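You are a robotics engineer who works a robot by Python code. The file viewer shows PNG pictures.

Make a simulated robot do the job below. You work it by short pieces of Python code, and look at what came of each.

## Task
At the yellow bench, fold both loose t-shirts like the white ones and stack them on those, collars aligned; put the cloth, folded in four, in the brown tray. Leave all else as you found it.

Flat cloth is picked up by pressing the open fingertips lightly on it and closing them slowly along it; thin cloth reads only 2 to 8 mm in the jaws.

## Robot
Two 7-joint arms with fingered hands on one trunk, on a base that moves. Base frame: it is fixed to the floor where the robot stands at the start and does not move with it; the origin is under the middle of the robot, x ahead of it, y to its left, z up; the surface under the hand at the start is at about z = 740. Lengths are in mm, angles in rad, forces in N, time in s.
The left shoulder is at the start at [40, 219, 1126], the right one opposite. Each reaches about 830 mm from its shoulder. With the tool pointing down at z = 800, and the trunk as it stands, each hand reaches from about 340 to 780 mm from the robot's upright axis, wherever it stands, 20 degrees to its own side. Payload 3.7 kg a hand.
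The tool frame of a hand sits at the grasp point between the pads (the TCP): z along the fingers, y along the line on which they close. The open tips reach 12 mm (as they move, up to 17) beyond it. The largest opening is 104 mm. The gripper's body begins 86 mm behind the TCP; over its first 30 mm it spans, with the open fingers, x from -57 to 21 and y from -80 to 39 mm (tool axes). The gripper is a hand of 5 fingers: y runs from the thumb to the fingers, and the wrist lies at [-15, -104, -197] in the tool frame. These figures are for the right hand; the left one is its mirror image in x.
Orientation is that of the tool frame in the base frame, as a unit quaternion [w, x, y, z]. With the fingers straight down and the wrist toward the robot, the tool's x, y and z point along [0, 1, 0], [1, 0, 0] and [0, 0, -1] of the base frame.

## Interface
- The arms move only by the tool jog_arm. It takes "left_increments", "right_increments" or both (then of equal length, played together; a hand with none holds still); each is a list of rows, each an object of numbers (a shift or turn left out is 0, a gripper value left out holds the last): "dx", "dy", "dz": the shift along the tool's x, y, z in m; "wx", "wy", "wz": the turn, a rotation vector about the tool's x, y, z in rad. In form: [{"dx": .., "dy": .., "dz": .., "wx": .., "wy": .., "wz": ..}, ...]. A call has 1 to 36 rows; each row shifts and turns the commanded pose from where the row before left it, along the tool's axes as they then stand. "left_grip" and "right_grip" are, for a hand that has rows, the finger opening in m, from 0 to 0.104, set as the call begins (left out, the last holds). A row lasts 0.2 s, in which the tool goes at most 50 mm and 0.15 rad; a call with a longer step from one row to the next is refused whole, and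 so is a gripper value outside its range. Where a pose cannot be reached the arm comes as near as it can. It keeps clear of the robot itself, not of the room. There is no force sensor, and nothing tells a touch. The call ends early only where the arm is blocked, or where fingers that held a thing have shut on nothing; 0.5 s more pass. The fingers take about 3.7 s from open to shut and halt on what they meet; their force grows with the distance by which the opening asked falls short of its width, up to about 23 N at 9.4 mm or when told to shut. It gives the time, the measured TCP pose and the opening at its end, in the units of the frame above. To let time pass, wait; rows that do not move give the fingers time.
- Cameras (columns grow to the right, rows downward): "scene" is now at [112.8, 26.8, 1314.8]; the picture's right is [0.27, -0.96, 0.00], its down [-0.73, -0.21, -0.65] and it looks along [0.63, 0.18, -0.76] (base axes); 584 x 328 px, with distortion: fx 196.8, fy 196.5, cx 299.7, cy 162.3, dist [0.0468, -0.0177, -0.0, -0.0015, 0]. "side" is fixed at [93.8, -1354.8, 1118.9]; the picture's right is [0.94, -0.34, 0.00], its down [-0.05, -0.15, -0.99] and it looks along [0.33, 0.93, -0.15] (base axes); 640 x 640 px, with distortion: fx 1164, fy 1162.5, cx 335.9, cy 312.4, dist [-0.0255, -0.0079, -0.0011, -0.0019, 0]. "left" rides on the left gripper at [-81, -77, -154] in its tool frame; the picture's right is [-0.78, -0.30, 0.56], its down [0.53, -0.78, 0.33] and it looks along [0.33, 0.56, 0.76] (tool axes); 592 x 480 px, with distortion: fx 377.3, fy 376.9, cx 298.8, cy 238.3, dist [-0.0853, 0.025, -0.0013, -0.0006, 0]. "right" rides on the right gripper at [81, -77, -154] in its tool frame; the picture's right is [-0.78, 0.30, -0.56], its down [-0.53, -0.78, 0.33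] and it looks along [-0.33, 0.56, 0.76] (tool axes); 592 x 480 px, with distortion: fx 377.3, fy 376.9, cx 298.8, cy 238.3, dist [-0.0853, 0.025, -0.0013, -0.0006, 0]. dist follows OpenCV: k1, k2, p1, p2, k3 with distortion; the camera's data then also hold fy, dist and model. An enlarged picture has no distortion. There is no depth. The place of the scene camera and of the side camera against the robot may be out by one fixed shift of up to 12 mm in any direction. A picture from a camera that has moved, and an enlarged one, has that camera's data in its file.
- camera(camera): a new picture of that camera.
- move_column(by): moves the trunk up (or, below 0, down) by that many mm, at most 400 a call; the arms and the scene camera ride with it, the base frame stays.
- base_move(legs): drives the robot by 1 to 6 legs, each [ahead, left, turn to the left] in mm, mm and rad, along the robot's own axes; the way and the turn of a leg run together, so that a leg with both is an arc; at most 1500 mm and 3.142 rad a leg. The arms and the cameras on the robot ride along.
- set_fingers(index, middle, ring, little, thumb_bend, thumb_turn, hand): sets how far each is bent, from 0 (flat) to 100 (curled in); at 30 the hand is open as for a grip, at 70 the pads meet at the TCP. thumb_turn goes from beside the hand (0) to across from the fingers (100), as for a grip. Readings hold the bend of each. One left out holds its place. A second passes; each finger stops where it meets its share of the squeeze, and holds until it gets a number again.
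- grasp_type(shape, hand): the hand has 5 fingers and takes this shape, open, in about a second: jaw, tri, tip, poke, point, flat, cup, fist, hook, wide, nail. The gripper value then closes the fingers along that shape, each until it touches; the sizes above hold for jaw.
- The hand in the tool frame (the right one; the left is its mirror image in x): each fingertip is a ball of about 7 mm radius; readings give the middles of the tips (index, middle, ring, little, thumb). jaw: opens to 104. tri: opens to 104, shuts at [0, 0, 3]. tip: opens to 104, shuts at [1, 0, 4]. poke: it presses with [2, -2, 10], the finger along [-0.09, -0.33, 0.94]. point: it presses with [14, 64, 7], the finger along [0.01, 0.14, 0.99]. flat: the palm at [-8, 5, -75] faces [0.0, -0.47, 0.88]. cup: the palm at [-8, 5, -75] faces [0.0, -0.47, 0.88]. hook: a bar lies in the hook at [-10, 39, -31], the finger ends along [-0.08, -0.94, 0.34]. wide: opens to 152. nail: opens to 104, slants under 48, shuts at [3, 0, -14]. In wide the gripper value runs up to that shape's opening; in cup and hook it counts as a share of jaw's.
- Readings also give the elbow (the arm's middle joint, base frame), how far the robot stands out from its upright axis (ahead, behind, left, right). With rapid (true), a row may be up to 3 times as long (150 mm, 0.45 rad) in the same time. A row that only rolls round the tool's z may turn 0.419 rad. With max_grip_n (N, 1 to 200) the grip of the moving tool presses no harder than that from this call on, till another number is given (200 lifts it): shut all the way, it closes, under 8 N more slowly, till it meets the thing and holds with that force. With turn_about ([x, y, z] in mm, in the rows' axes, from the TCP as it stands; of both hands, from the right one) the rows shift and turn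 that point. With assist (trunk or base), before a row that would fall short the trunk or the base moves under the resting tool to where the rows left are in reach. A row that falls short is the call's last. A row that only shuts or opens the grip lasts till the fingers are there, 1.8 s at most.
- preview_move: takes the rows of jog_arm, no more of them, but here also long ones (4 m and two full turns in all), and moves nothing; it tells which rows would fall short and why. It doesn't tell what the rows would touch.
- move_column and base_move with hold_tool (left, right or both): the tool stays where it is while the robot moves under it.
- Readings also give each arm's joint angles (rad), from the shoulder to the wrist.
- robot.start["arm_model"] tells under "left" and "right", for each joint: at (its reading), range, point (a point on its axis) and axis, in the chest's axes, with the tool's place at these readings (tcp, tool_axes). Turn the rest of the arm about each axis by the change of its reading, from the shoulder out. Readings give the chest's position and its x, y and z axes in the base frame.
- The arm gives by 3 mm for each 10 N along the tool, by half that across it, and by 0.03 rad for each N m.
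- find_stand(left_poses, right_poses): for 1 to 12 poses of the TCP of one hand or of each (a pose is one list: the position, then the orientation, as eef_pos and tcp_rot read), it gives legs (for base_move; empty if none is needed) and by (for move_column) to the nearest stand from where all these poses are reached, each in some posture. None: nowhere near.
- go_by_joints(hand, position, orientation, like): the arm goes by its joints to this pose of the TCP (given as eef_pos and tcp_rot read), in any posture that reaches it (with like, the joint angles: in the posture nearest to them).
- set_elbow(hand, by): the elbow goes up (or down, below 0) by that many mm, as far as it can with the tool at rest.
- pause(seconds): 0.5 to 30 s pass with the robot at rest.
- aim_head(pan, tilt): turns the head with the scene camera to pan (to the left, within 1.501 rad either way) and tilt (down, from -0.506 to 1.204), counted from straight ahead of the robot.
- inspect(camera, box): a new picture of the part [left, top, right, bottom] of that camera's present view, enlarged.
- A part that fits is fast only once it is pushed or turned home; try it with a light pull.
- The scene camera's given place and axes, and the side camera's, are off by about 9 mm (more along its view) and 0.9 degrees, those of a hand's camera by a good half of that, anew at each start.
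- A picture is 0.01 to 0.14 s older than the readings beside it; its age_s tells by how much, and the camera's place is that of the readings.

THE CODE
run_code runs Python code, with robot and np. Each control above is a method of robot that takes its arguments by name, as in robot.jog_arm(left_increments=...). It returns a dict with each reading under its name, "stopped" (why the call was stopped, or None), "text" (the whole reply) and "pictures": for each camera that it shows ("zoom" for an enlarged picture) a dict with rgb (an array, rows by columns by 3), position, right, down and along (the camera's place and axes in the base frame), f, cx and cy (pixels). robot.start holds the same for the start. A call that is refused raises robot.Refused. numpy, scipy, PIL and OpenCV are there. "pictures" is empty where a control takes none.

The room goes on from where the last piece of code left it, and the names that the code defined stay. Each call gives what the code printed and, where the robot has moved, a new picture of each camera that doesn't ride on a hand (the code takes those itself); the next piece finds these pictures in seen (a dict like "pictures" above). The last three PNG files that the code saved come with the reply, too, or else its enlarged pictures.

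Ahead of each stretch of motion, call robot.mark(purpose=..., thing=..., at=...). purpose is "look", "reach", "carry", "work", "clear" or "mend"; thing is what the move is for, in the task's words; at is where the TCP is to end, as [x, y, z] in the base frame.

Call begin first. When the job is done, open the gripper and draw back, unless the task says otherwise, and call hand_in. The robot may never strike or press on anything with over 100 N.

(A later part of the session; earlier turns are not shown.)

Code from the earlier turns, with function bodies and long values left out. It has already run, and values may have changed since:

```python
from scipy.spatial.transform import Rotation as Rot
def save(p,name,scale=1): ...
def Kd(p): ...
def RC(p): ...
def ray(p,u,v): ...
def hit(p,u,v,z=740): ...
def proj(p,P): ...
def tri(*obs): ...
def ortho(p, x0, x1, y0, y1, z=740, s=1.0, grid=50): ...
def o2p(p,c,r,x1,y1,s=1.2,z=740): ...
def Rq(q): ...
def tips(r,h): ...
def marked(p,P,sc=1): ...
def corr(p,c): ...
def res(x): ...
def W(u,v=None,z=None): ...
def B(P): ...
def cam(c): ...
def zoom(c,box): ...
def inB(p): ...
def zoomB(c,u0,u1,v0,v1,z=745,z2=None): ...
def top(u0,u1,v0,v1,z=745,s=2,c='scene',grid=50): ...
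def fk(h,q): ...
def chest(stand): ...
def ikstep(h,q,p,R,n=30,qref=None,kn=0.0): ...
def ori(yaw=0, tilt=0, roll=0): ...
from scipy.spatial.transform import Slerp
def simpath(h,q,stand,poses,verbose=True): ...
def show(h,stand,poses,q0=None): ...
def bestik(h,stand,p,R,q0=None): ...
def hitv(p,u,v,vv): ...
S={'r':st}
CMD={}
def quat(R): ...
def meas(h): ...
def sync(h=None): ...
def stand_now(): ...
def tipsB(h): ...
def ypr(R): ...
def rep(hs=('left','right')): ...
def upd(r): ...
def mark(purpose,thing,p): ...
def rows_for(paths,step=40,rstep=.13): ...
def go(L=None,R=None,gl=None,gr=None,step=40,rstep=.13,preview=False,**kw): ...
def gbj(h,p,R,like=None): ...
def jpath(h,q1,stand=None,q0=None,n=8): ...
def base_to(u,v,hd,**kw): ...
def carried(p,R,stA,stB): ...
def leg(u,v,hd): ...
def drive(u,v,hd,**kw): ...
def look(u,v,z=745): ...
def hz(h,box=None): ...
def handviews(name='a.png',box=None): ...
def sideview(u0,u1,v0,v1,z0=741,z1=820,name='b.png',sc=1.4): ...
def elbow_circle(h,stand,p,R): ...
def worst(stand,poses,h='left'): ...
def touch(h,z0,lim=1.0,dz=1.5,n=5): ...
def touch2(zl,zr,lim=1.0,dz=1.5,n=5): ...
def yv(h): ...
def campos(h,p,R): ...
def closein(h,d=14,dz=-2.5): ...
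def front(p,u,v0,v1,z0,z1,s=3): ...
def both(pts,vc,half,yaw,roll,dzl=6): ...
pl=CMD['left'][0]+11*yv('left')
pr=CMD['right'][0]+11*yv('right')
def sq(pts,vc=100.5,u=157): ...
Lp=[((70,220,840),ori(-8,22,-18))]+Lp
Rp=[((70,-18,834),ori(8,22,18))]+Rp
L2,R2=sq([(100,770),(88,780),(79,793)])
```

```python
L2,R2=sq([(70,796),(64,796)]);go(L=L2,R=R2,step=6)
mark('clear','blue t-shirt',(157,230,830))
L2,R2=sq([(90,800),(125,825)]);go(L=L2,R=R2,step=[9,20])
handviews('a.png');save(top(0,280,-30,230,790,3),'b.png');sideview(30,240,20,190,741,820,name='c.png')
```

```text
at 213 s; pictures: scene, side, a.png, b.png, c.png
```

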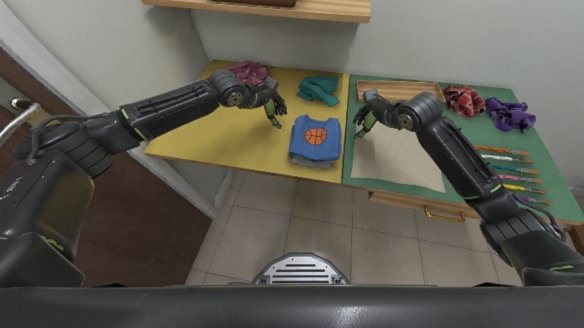

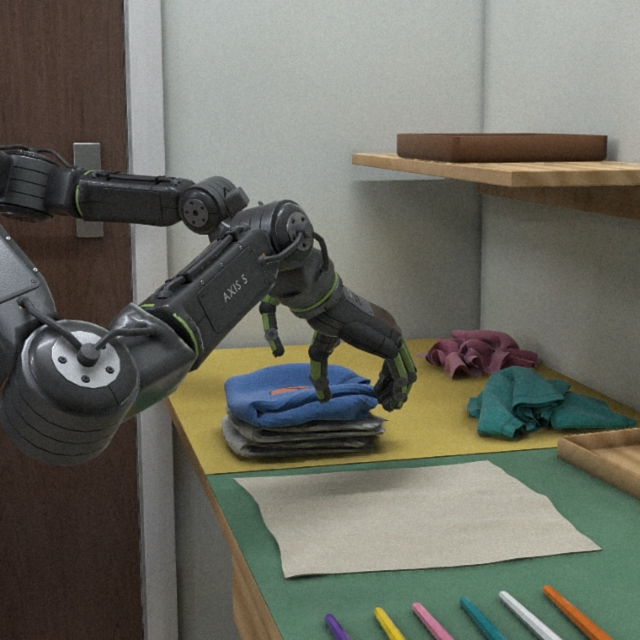

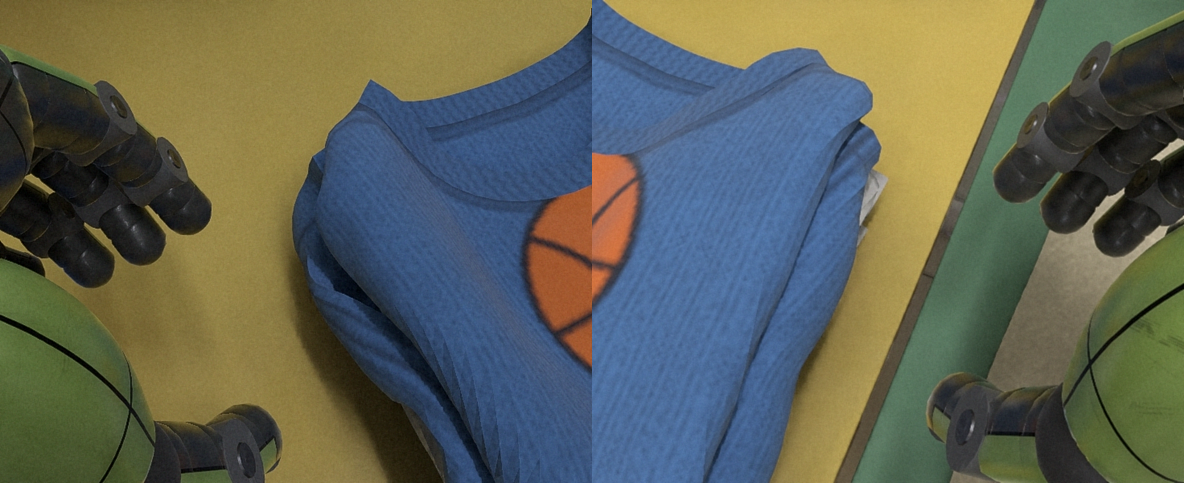

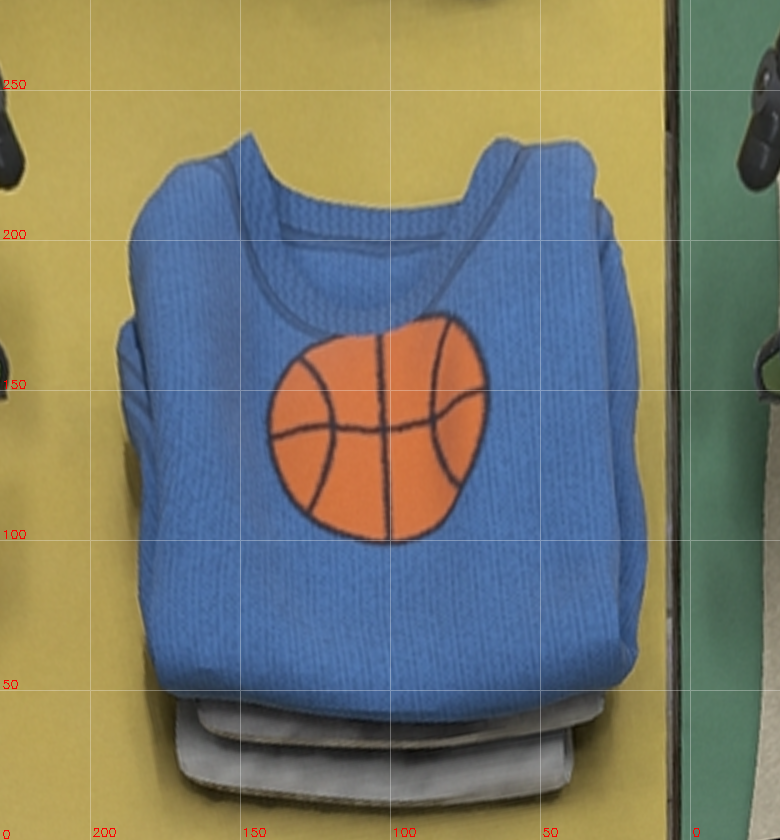

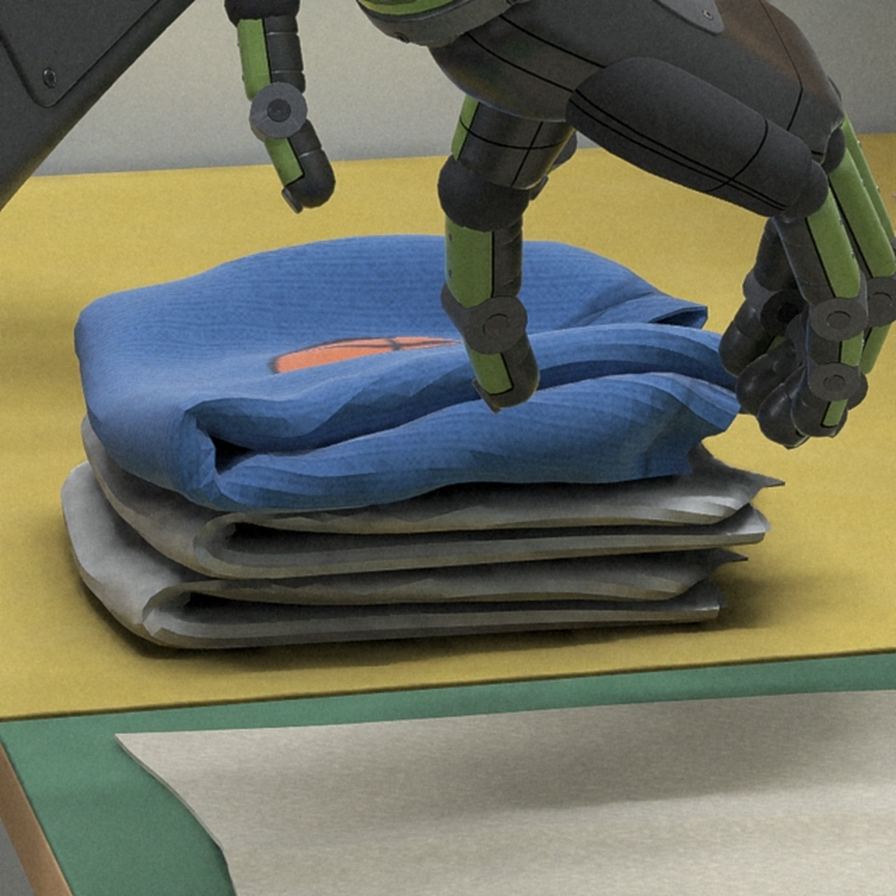

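```python
T1=zoomB('scene',330,570,20,230,745,790);save(T1,'a.png',1.8)
T2=zoomB('side',330,570,30,200,741,800);save(T2,'b.png',1.5)
save(np.hstack([cam('left')['rgb'],cam('right')['rgb']]),'c.png')
```

```text
at 213 s; pictures: a.png, b.png, c.png
```

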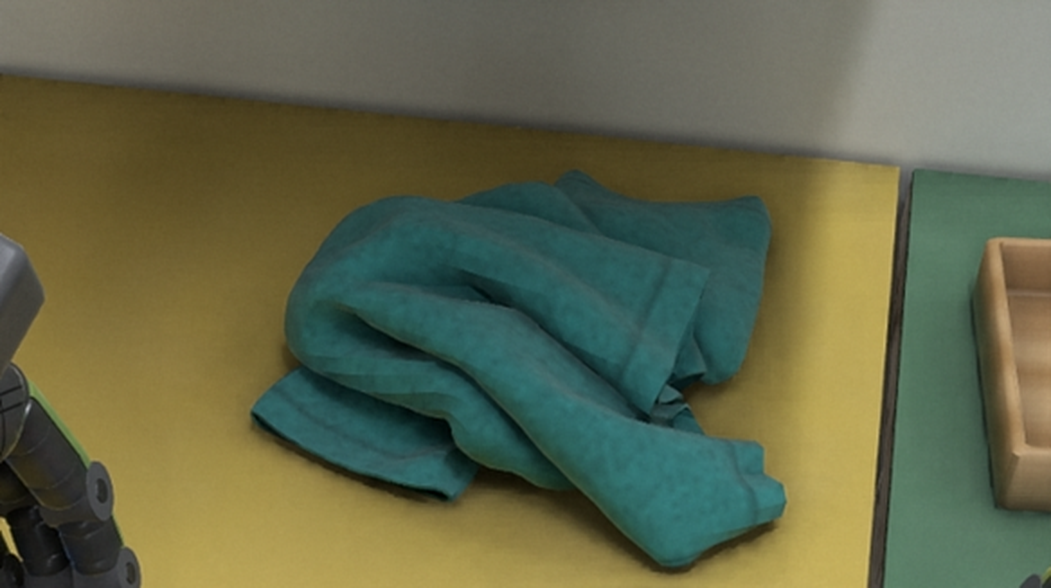

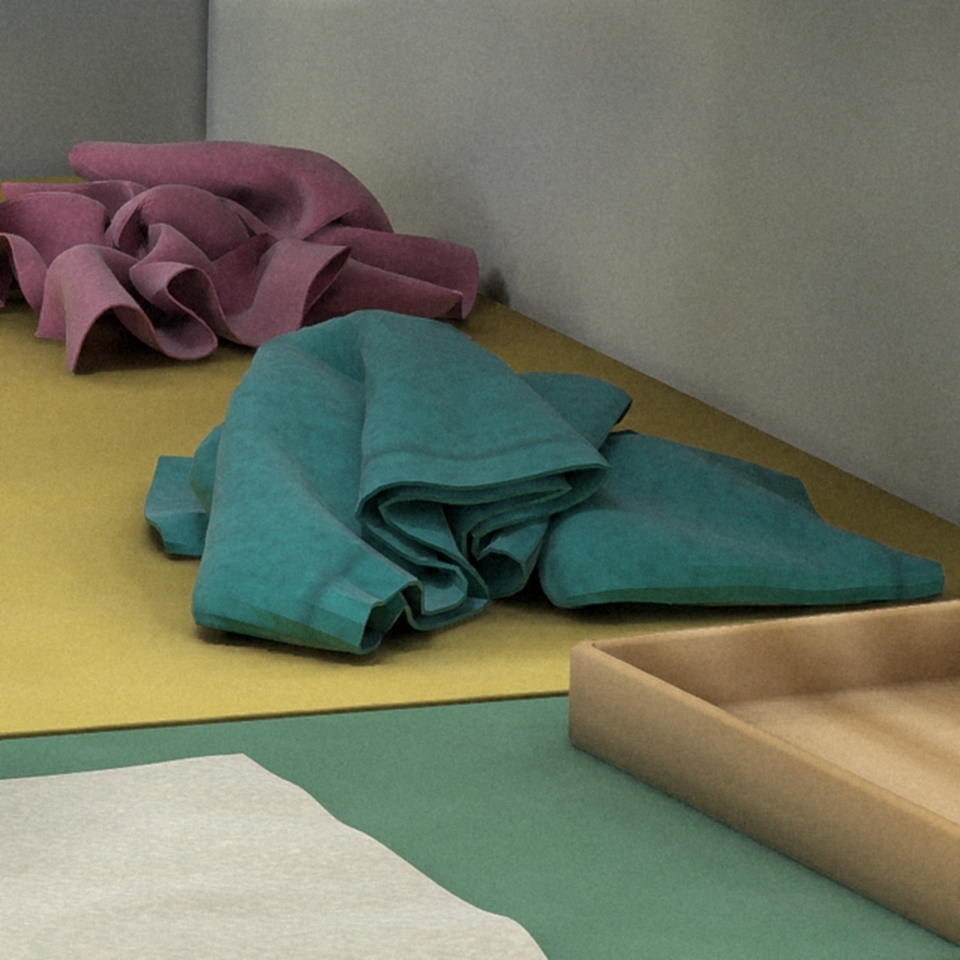

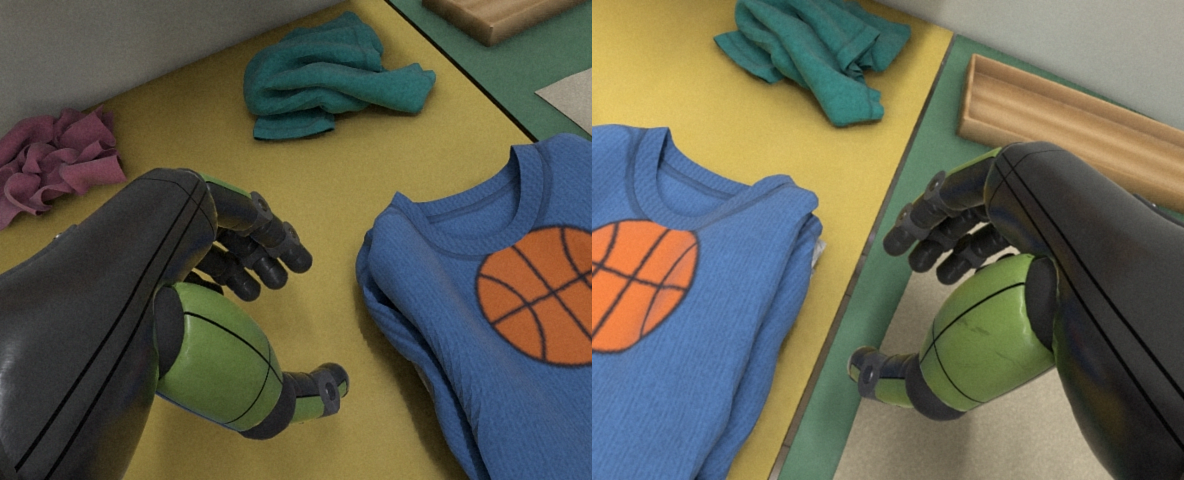

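```python
for n,a,b in[('pleat near',(645,412),(358,510)),('pleat far',(710,268),(607,465)),('A',(782,515),(362,650)),('A2',(757,442),(415,580)),('far tip',(768,205),(943,575)),('far fold',(725,385),(555,600)),('cuff1',(252,412),(160,457)),('cuff2',(455,498),(150,520)),('top',(405,198),(375,310))]:
    X,e=tri((T1,a[0]/1.8,a[1]/1.8),(T2,b[0]/1.5,b[1]/1.5));print(n,X,round(e[0],1))
save(ortho(T1,300,580,0,260,765,3),'a.png')
```

```text
pleat near [386.3  84.2 768.4] 1.3
pleat far [449.9  69.8 780.6] 0.7
A [367.3  33.3 746.6] 0.3
A2 [386.4  45.3 760.3] 0.5
far tip [537.4  51.5 749.6] 1.3
far fold [430.8  58.3 748.4] 0.9
cuff1 [383.4 220.  751.5] 0.6
cuff2 [351.  143.3 753.1] 1.6
top [431.1 175.5 803.8] 2.8
at 213 s; pictures: a.png
```

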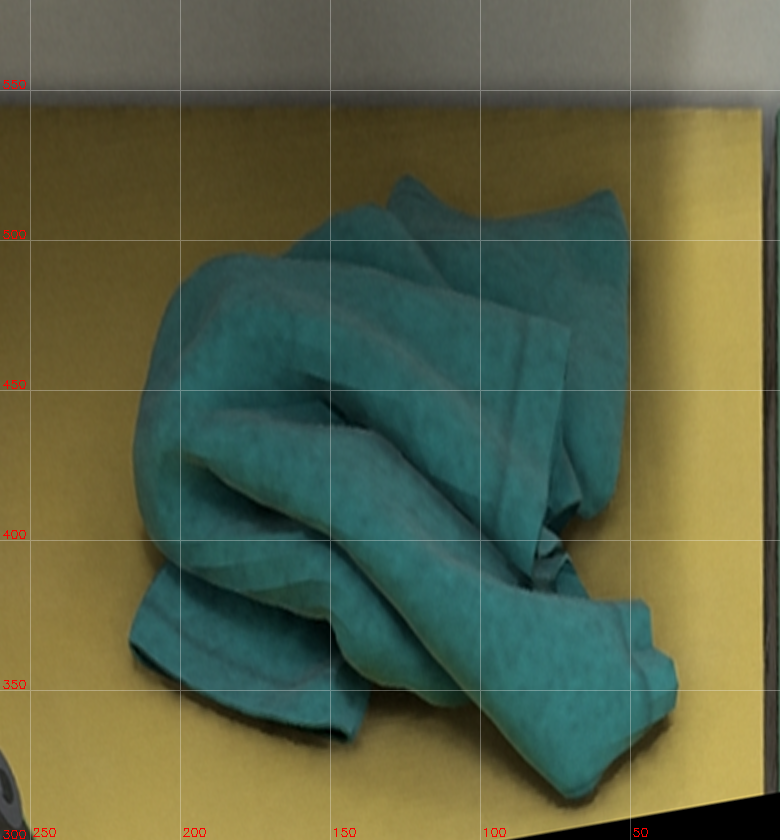

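```python
def column(by,**kw):
    r=upd(robot.move_column(by=by,**kw));sync();print('stand',np.array(stand_now()),r['stopped']);return r
mark('reach','teal t-shirt',(420,92,800))
go(L=[((75,300,835),ori(8,22,0))],R=[((90,-60,835),ori(20,15,0))],gl=72,step=35)
column(90);drive(-240,50,-5);look(300,200);rep()
Lp=[((360,120,850),ori(-10,25)),((420,92,820),ori(-10,15)),((420,92,770),ori(-10,8))]
go(L=Lp+[((400,160,840),ori(-10,30)),((300,300,850),ori(0,35)),((190,420,790),ori(0,25))],preview=True)
```

```text
stand [-397.2   57.7   10.7 1216.7] None
stand [-239.8   49.9   -4.6 1216.6] None [570.0, 300.0, 510.0, 540.0]
l [278.9 160.1 927. ] ypr [-7. 22.  0.] d [-0.4  0.1  0. ] open 71.3 elb [  23.  475. 1100.] q [1.0, 0.85, -1.44, 2.11, 0.09, -1.23, 1.44]
r [ 199.6 -189.9  925.9] ypr [ 5. 15. -0.] d [-0.3 -0.   0. ] open 47.6 elb [-156. -420. 1030.] q [0.34, 0.91, -0.62, 2.25, 0.33, -1.15, 0.82]
20 rows: every row is in reach
at 220 s; pictures: scene, side
```

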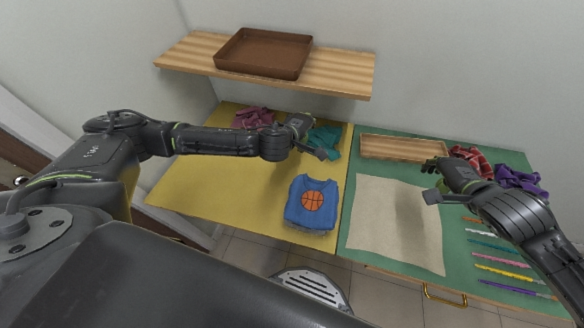

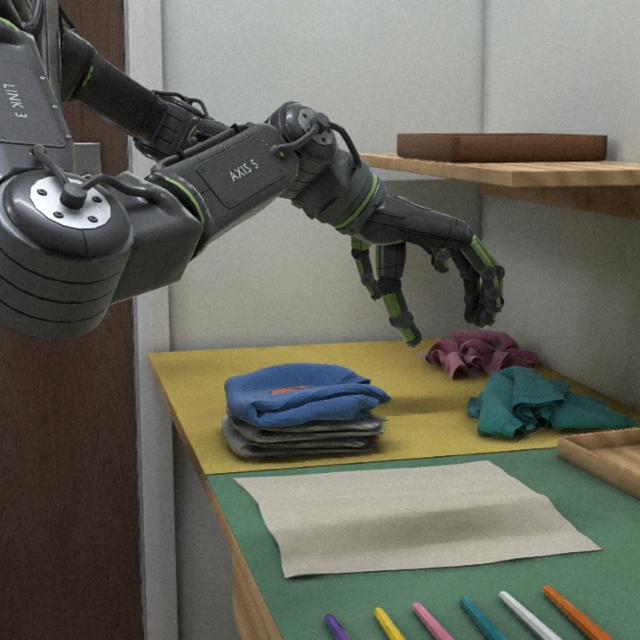

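```python
BOX={'shelf':([346,3,1047],[590,700,1066]),'tray':([354,214,1066],[567,464,1097]),'wallL':([-900,700,0],[700,800,2000]),'wallB':([588,-900,0],[700,800,2000]),'stack':([35,12,741],[232,192,824]),'handle':([-225,648,990],[-70,713,1030]),'wtray':([385,-420,741],[490,-25,785])}
SPH=[((-15,-104,-197),65),((-15,-70,-150),50),((-15,-20,-115),40),((-15,30,-88),42),((81,-77,-154),32),((0,-45,-75),22),((-15,35,-40),25)]
def clear(h,path,skip=()):
    p0,R0=CMD[h];best=(1e9,)
    for i,w in enumerate(path):
        p=np.array(w[0],float);R=R0 if len(w)<2 or w[1] is None else w[1];sl=Slerp([0,1],Rot.from_matrix([R0,R]))
        for t in np.linspace(0,1,6)[1:]:
            pp=p0+(p-p0)*t;RR=sl(t).as_matrix()
            for c,r_ in SPH:
                c=np.array(c,float)*[1 if h=='right' else -1,1,1];X=pp+RR@c
                for n,(lo,hi) in BOX.items():
                    if n in skip: continue
                    d=np.linalg.norm(X-np.clip(X,lo,hi))-r_
                    if d<best[0]: best=(round(d),n,i,tuple(c))
                if X[0]>-r_ and X[2]-r_-741<best[0]: best=(round(X[2]-r_-741),'bench',i,tuple(c))
        p0,R0=p,R
    print(h,'clearance',best[:3]);return best[0]
clear('left',Lp+[((400,160,840),ori(-10,30)),((300,300,850),ori(0,35)),((190,420,790),ori(0,25))])
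go(L=Lp[:2],step=30);rep(['left']);print(tipsB('left'))
save(cam('left'),'a.png',1.4);sideview(330,570,30,200,741,860,name='b.png')
```

```text
left clearance (27, 'shelf', 0)
l [420.3  91.8 819.1] ypr [-10.  15.   0.] d [ 0.3 -0.2 -0.9] open 71.3 elb [  88.  345. 1073.] q [1.07, 0.39, -1.5, 1.19, 0.27, -0.76, 1.26]
[[460.5  78.7 826.5]
 [464.2  95.4 827.1]
 [466.9 111.6 830.2]
 [467.8 126.2 843.7]
 [378.9  99.  804.9]]
at 222 s; pictures: scene, side, a.png, b.png
```

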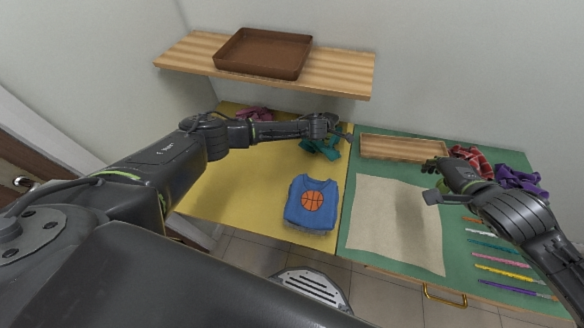

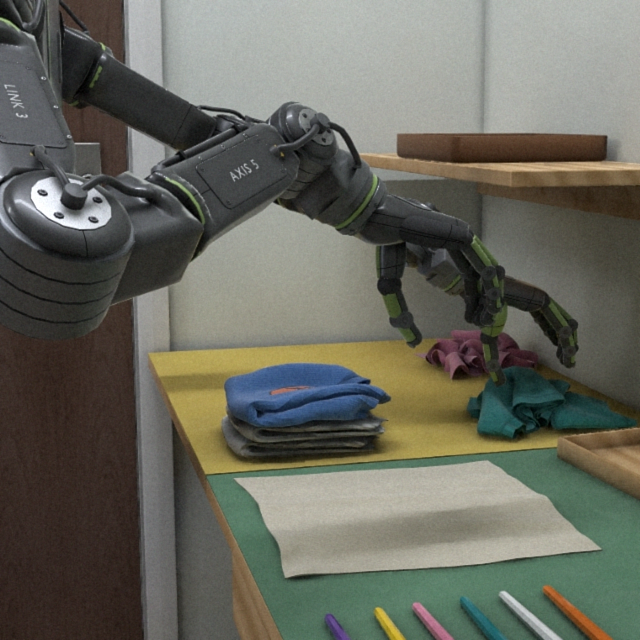

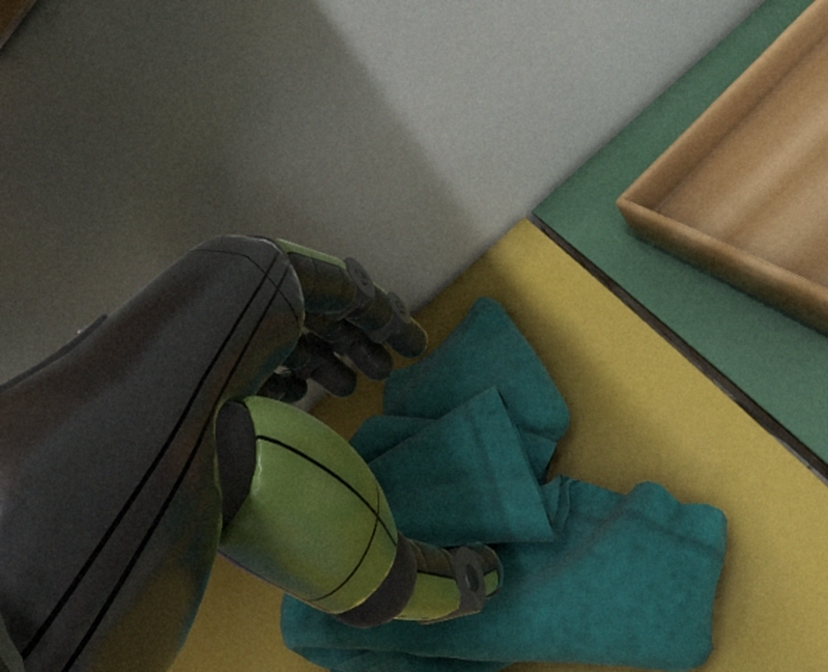

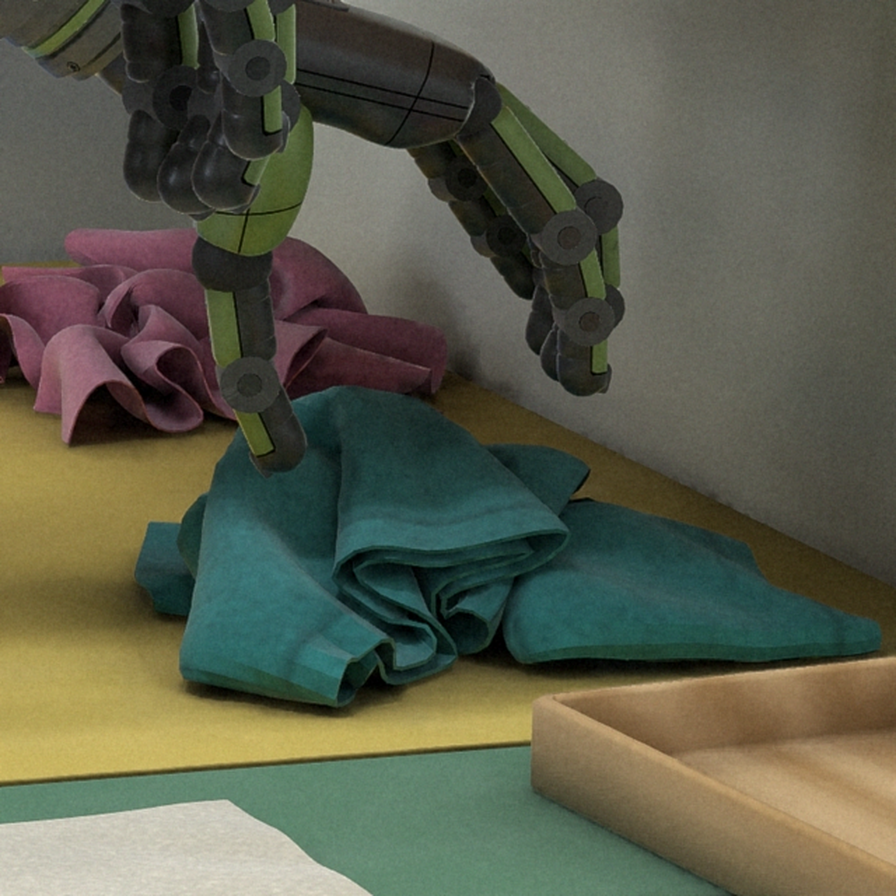

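```python
go(L=[((423,92,776),ori(-10,4))],step=14)
go(L=[((420,92,776),)]*12,gl=0,step=3,max_grip_n=12)
rep(['left']);print(S['r']['left_fingertips'])
mark('work','teal t-shirt',(190,420,790))
go(L=[((412,120,812),ori(-10,18))],step=15)
save(cam('left'),'a.png',1.4);sideview(330,570,30,200,741,860,name='b.png')
```

```text
l [421.2  92.4 775.3] ypr [-10.   4.   0.] d [ 1.2  0.4 -0.7] open 13.1 elb [  98.  305. 1078.] q [1.11, 0.26, -1.58, 0.9, 0.64, -0.68, 1.0]
[[-6.4, 0.3, 2.6], [10.9, 2.6, 3.8], [27.6, 0.1, 1.1], [42.2, 43.5, -12.0], [0.2, -29.9, 3.1]]
at 228 s; pictures: scene, side, a.png, b.png
```

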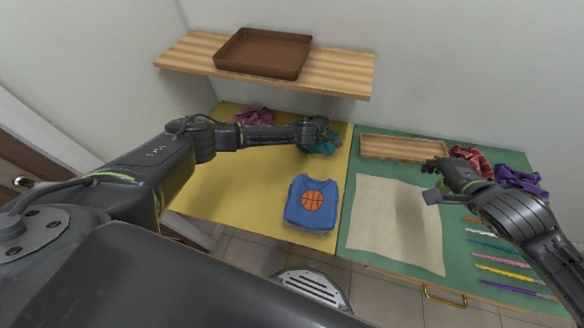

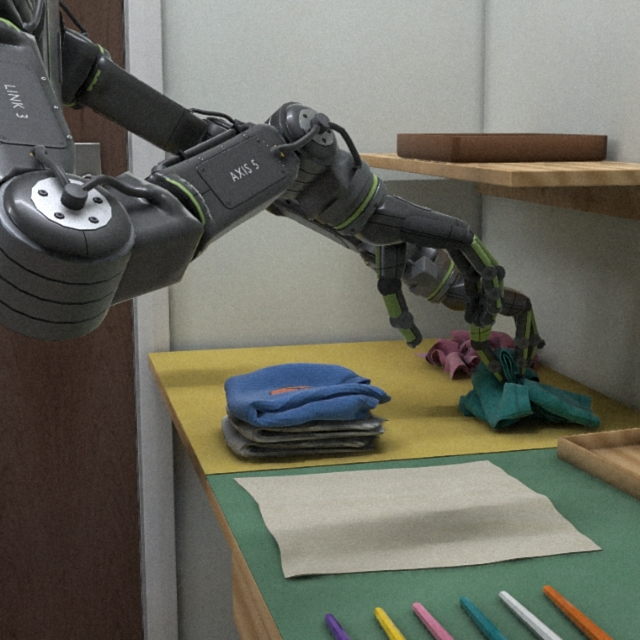

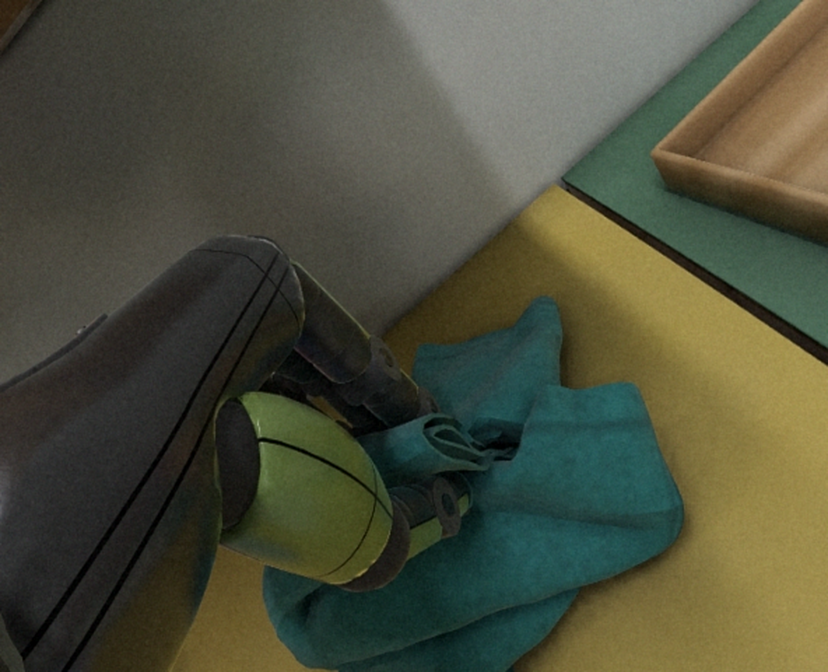

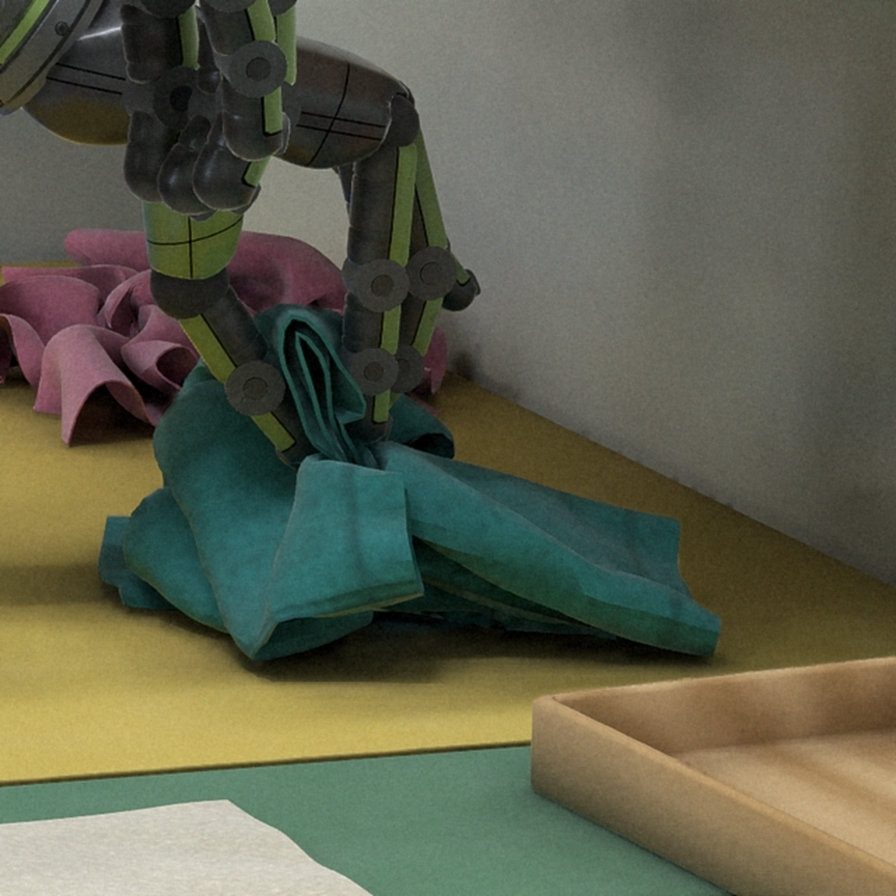

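```python
mark('carry','teal t-shirt',(200,400,960))
Lp=[((385,175,850),ori(-10,33)),((300,290,890),ori(-10,33)),((225,380,950),ori(-10,20)),((215,390,1000),ori(-10,12))]
clear('left',Lp);print(worst(stand_now(),Lp))
go(L=Lp,step=25);rep(['left'])
save(zoomB('scene',120,320,280,500,741,1000),'a.png',1.7);sideview(100,350,300,480,741,1020,name='b.png');save(cam('left'),'c.png',1.3)
```

```text
left clearance (47, 'shelf', 1)
[(442, 461), (541, 375), (580, 318), (581, 313)]
l [215.1 390.9 998.6] ypr [-10.  12.  -0.] d [ 0.1  0.9 -1.4] open 2.5 elb [-168.  583. 1233.] q [0.92, 1.68, -1.14, 2.21, 0.92, -0.65, 0.8]
at 234 s; pictures: scene, side, a.png, b.png, c.png
```

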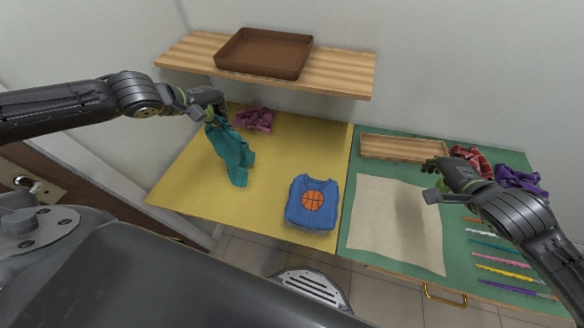

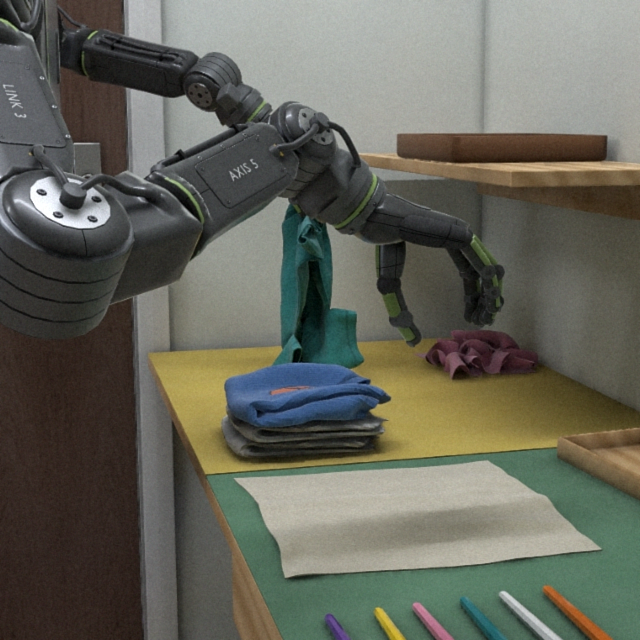

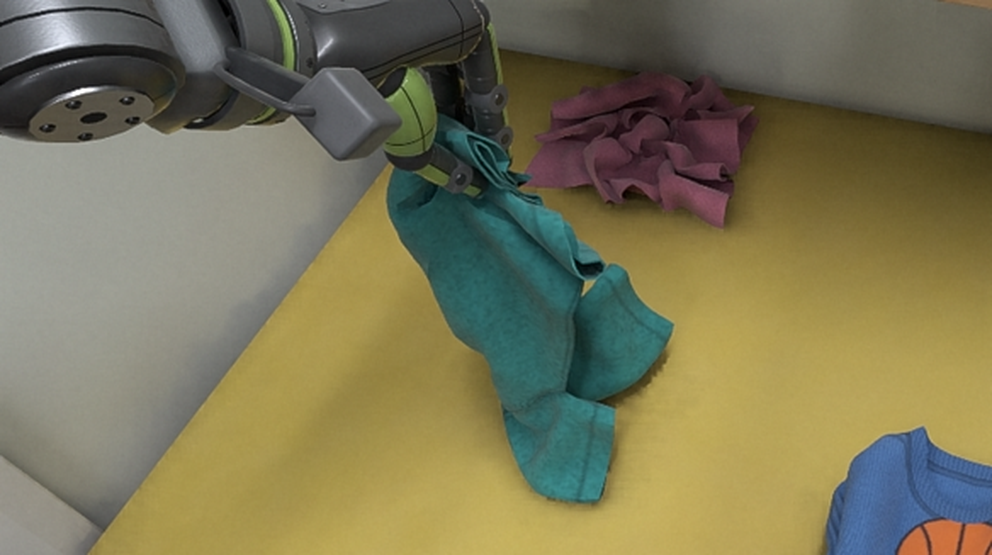

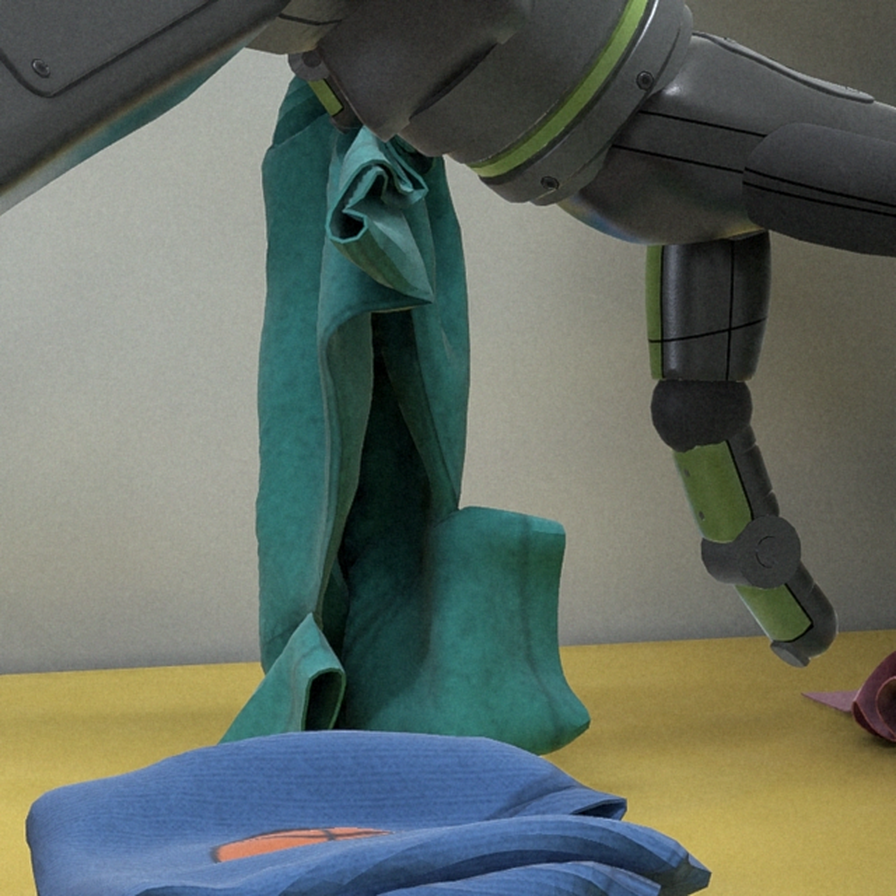

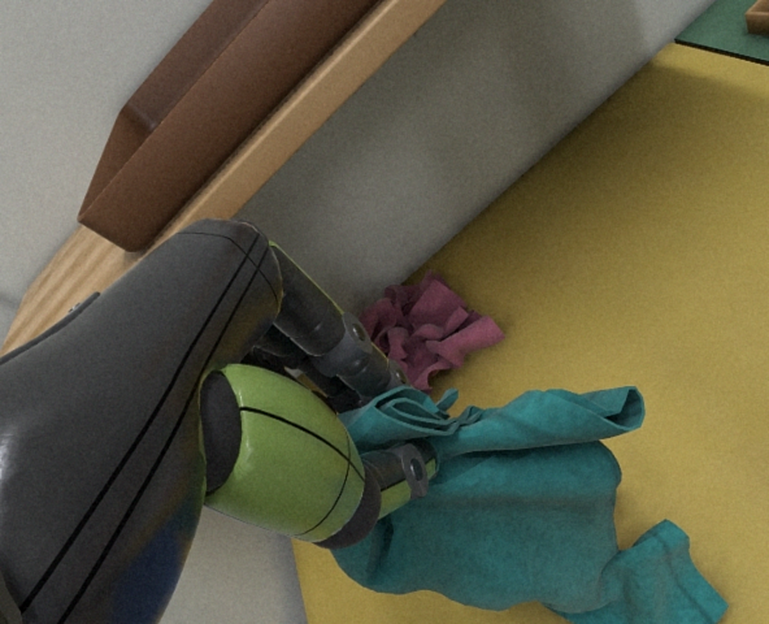

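```python
Lp=[((212,360,1125),ori(-12,12))];clear('left',Lp);print(worst(stand_now(),Lp))
go(L=Lp,step=25);rep(['left'])
save(zoomB('scene',120,320,280,450,770,1000),'a.png',1.7);sideview(110,330,300,420,780,1000,name='b.png');save(cam('right'),'c.png',1.3)
```

```text
left clearance (79, 'shelf', 0)
[(581, 306)]
l [ 211.8  360.3 1123.5] ypr [-12.  12.  -0.] d [-0.2  0.3 -1.5] open 2.5 elb [-149.  581. 1227.] q [1.11, 1.6, -0.81, 2.23, 1.32, -1.06, 0.6]
at 237 s; pictures: scene, side, a.png, b.png, c.png
```

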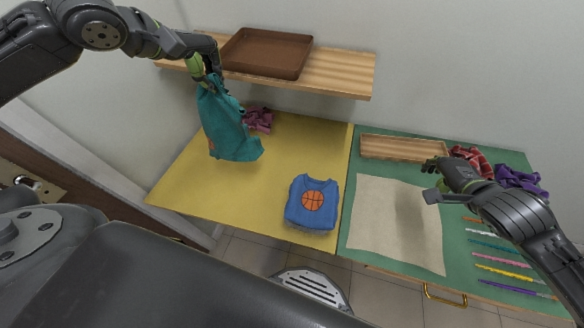

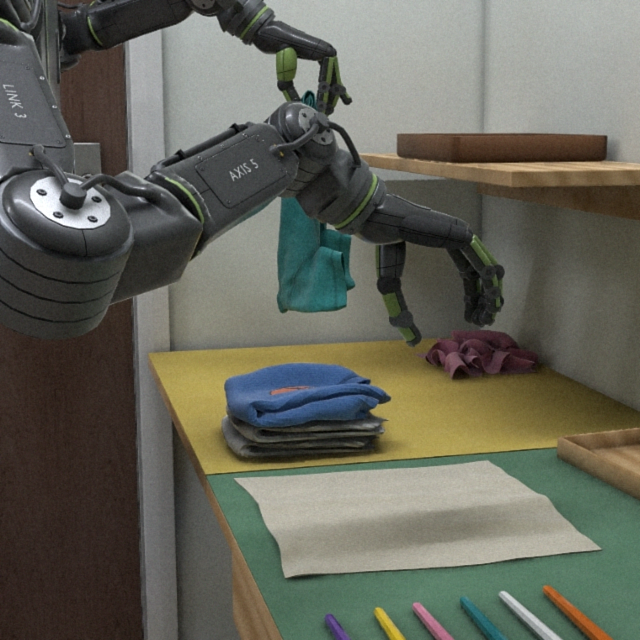

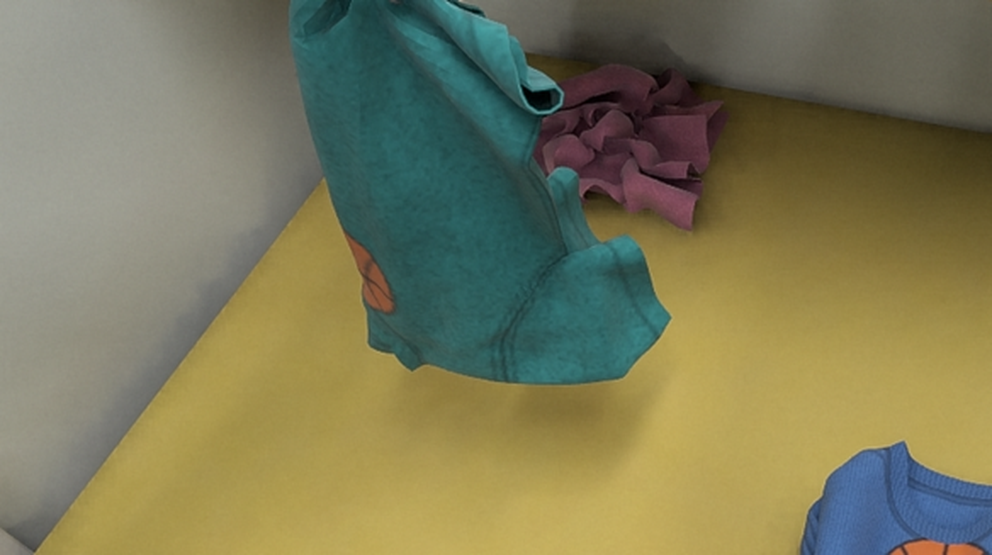

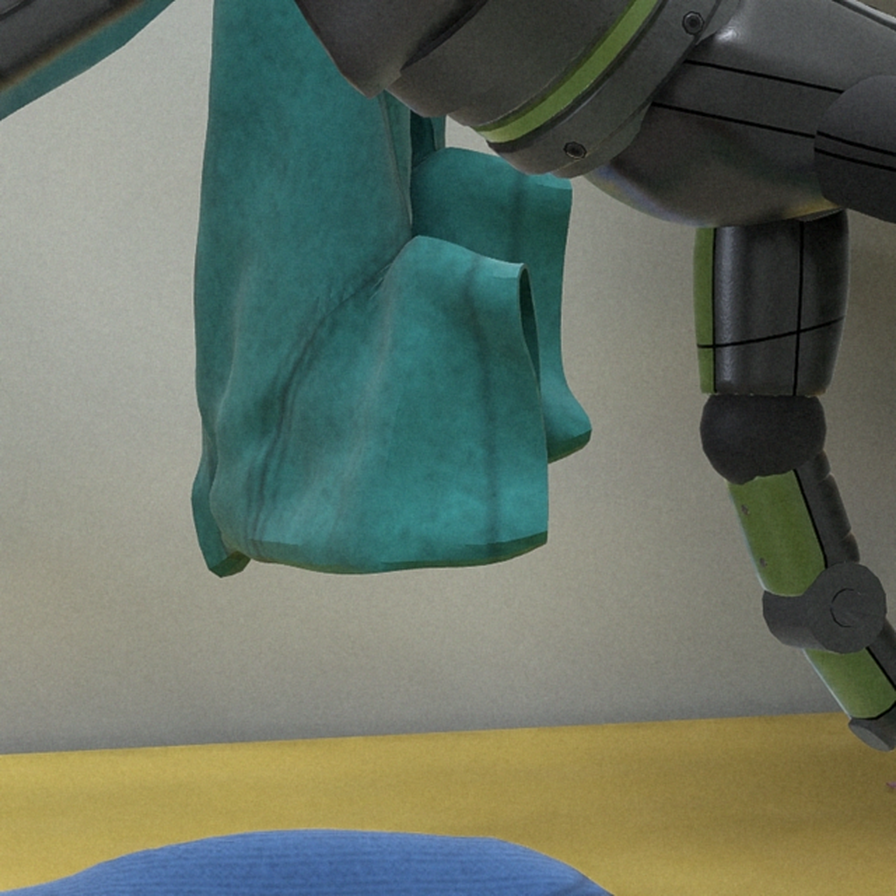

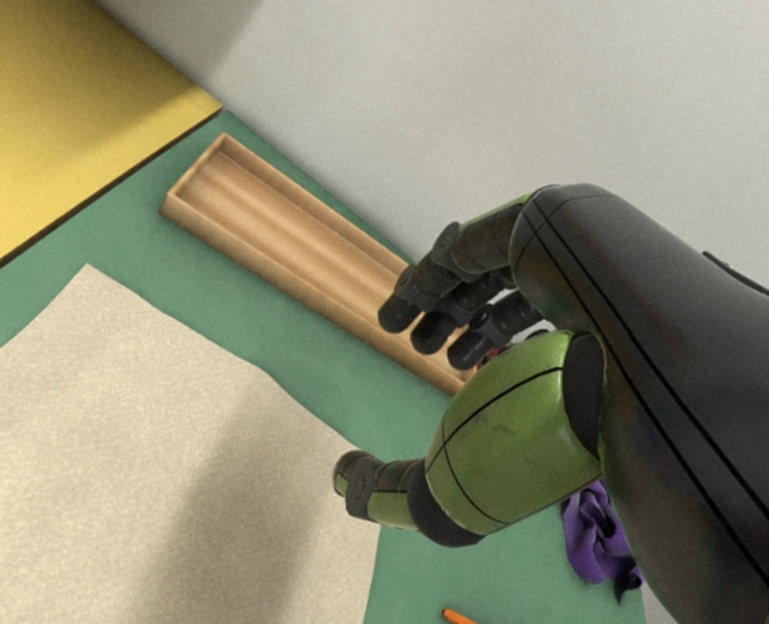

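```python
Lp=[((170,380,1095),ori(-70,-8)),((105,400,1065),ori(-132,-22))]
L2=[((105,400,1015),),((140,400,985),),((230,400,900),ori(-132,-25,10)),((300,400,830),ori(-132,-25,22))]
clear('left',Lp+L2);print(worst(stand_now(),Lp+L2[2:]));go(L=Lp+L2,preview=True)
```

```text
left clearance (25, 'shelf', 5)
[(571, 403), (572, 354), (546, 446), (521, 511)]
29 rows: every row is in reach
at 237 s; pictures: scene, side
```

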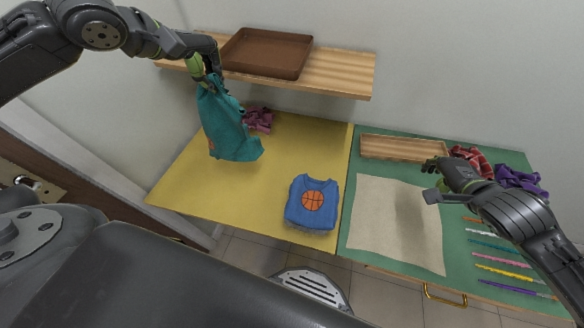

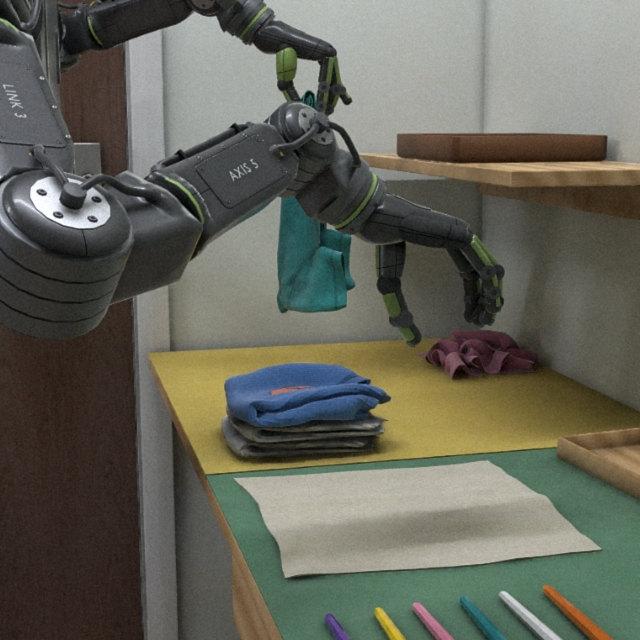

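```python
go(L=Lp,R=[((120,-60,930),ori(25,20)),((20,60,930),ori(45,25))],step=25);rep()
pa=zoomB('scene',0,200,300,500,770,1000);save(pa,'a.png',1.7);pb=sideview(-20,220,300,480,760,1000,name='b.png');pc=inB(cam('right'));save(pc,'c.png',1.3)
```

```text
far from aim left [ 141.1  388.8 1080.5] [ 105.  400. 1065.] time: 240.4
left_eef_pos: [546.6, 199.6, 1080.5]
left_tcp_rot: [-0.121, 0.986, -0.11, 0.029]
left_opening: 2.5
left_shape: jaw
left_bend: [71.0, 72.0, 72.0, 44.0, 61.0, 100.0]
left_fingertips: [[-3.1, -2.1, 3.1], [10.5, -0.4, 3.1], [28.0, -0.8, 1.2], [42.2, 43.5, -12.0], [-2.4, -17.4, 3.4]]
left_joint angles: [1.143, 1.391, -0.817, 1.892, 1.953, -1.7, -1.065]
left_elbow: [333.9, 399.9, 1202.2]
right_eef_pos: [455.3, -201.9, 928.8]
right_tcp_rot: [0.098, 0.521, 0.833, 0.159]
right_opening: 47.6
r
far from aim right [ 88.8 -19.6 928.8] [ 20.  60. 930.] time: 240.4
left_eef_pos: [546.6, 199.6, 1080.5]
left_tcp_rot: [-0.121, 0.986, -0.11, 0.029]
left_opening: 2.5
left_shape: jaw
left_bend: [71.0, 72.0, 72.0, 44.0, 61.0, 100.0]
left_fingertips: [[-3.1, -2.1, 3.1], [10.5, -0.4, 3.1], [28.0, -0.8, 1.2], [42.2, 43.5, -12.0], [-2.4, -17.4, 3.4]]
left_joint angles: [1.143, 1.391, -0.817, 1.892, 1.953, -1.7, -1.065]
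left_elbow: [333.9, 399.9, 1202.2]
right_eef_pos: [455.3, -201.9, 928.8]
right_tcp_rot: [0.098, 0.521, 0.833, 0.159]
right_opening: 47.6
r
l [ 141.1  388.8 1080.5] ypr [-97. -14.   2.] d [ 36.1 -11.2  15.5] open 2.5 elb [ -90.  568. 1202.] q [1.14, 1.39, -0.82, 1.89, 1.95, -1.7, -1.06]
r [ 88.8 -19.6 928.8] ypr [31. 22.  0.] d [ 68.8 -79.6  -1.2] open 47.6 elb [-169. -373.  978.] q [0.23, 0.72, -0.9, 2.51, 0.08, -1.11, 0.65]
at 242 s; pictures: scene, side, a.png, b.png, c.png
```

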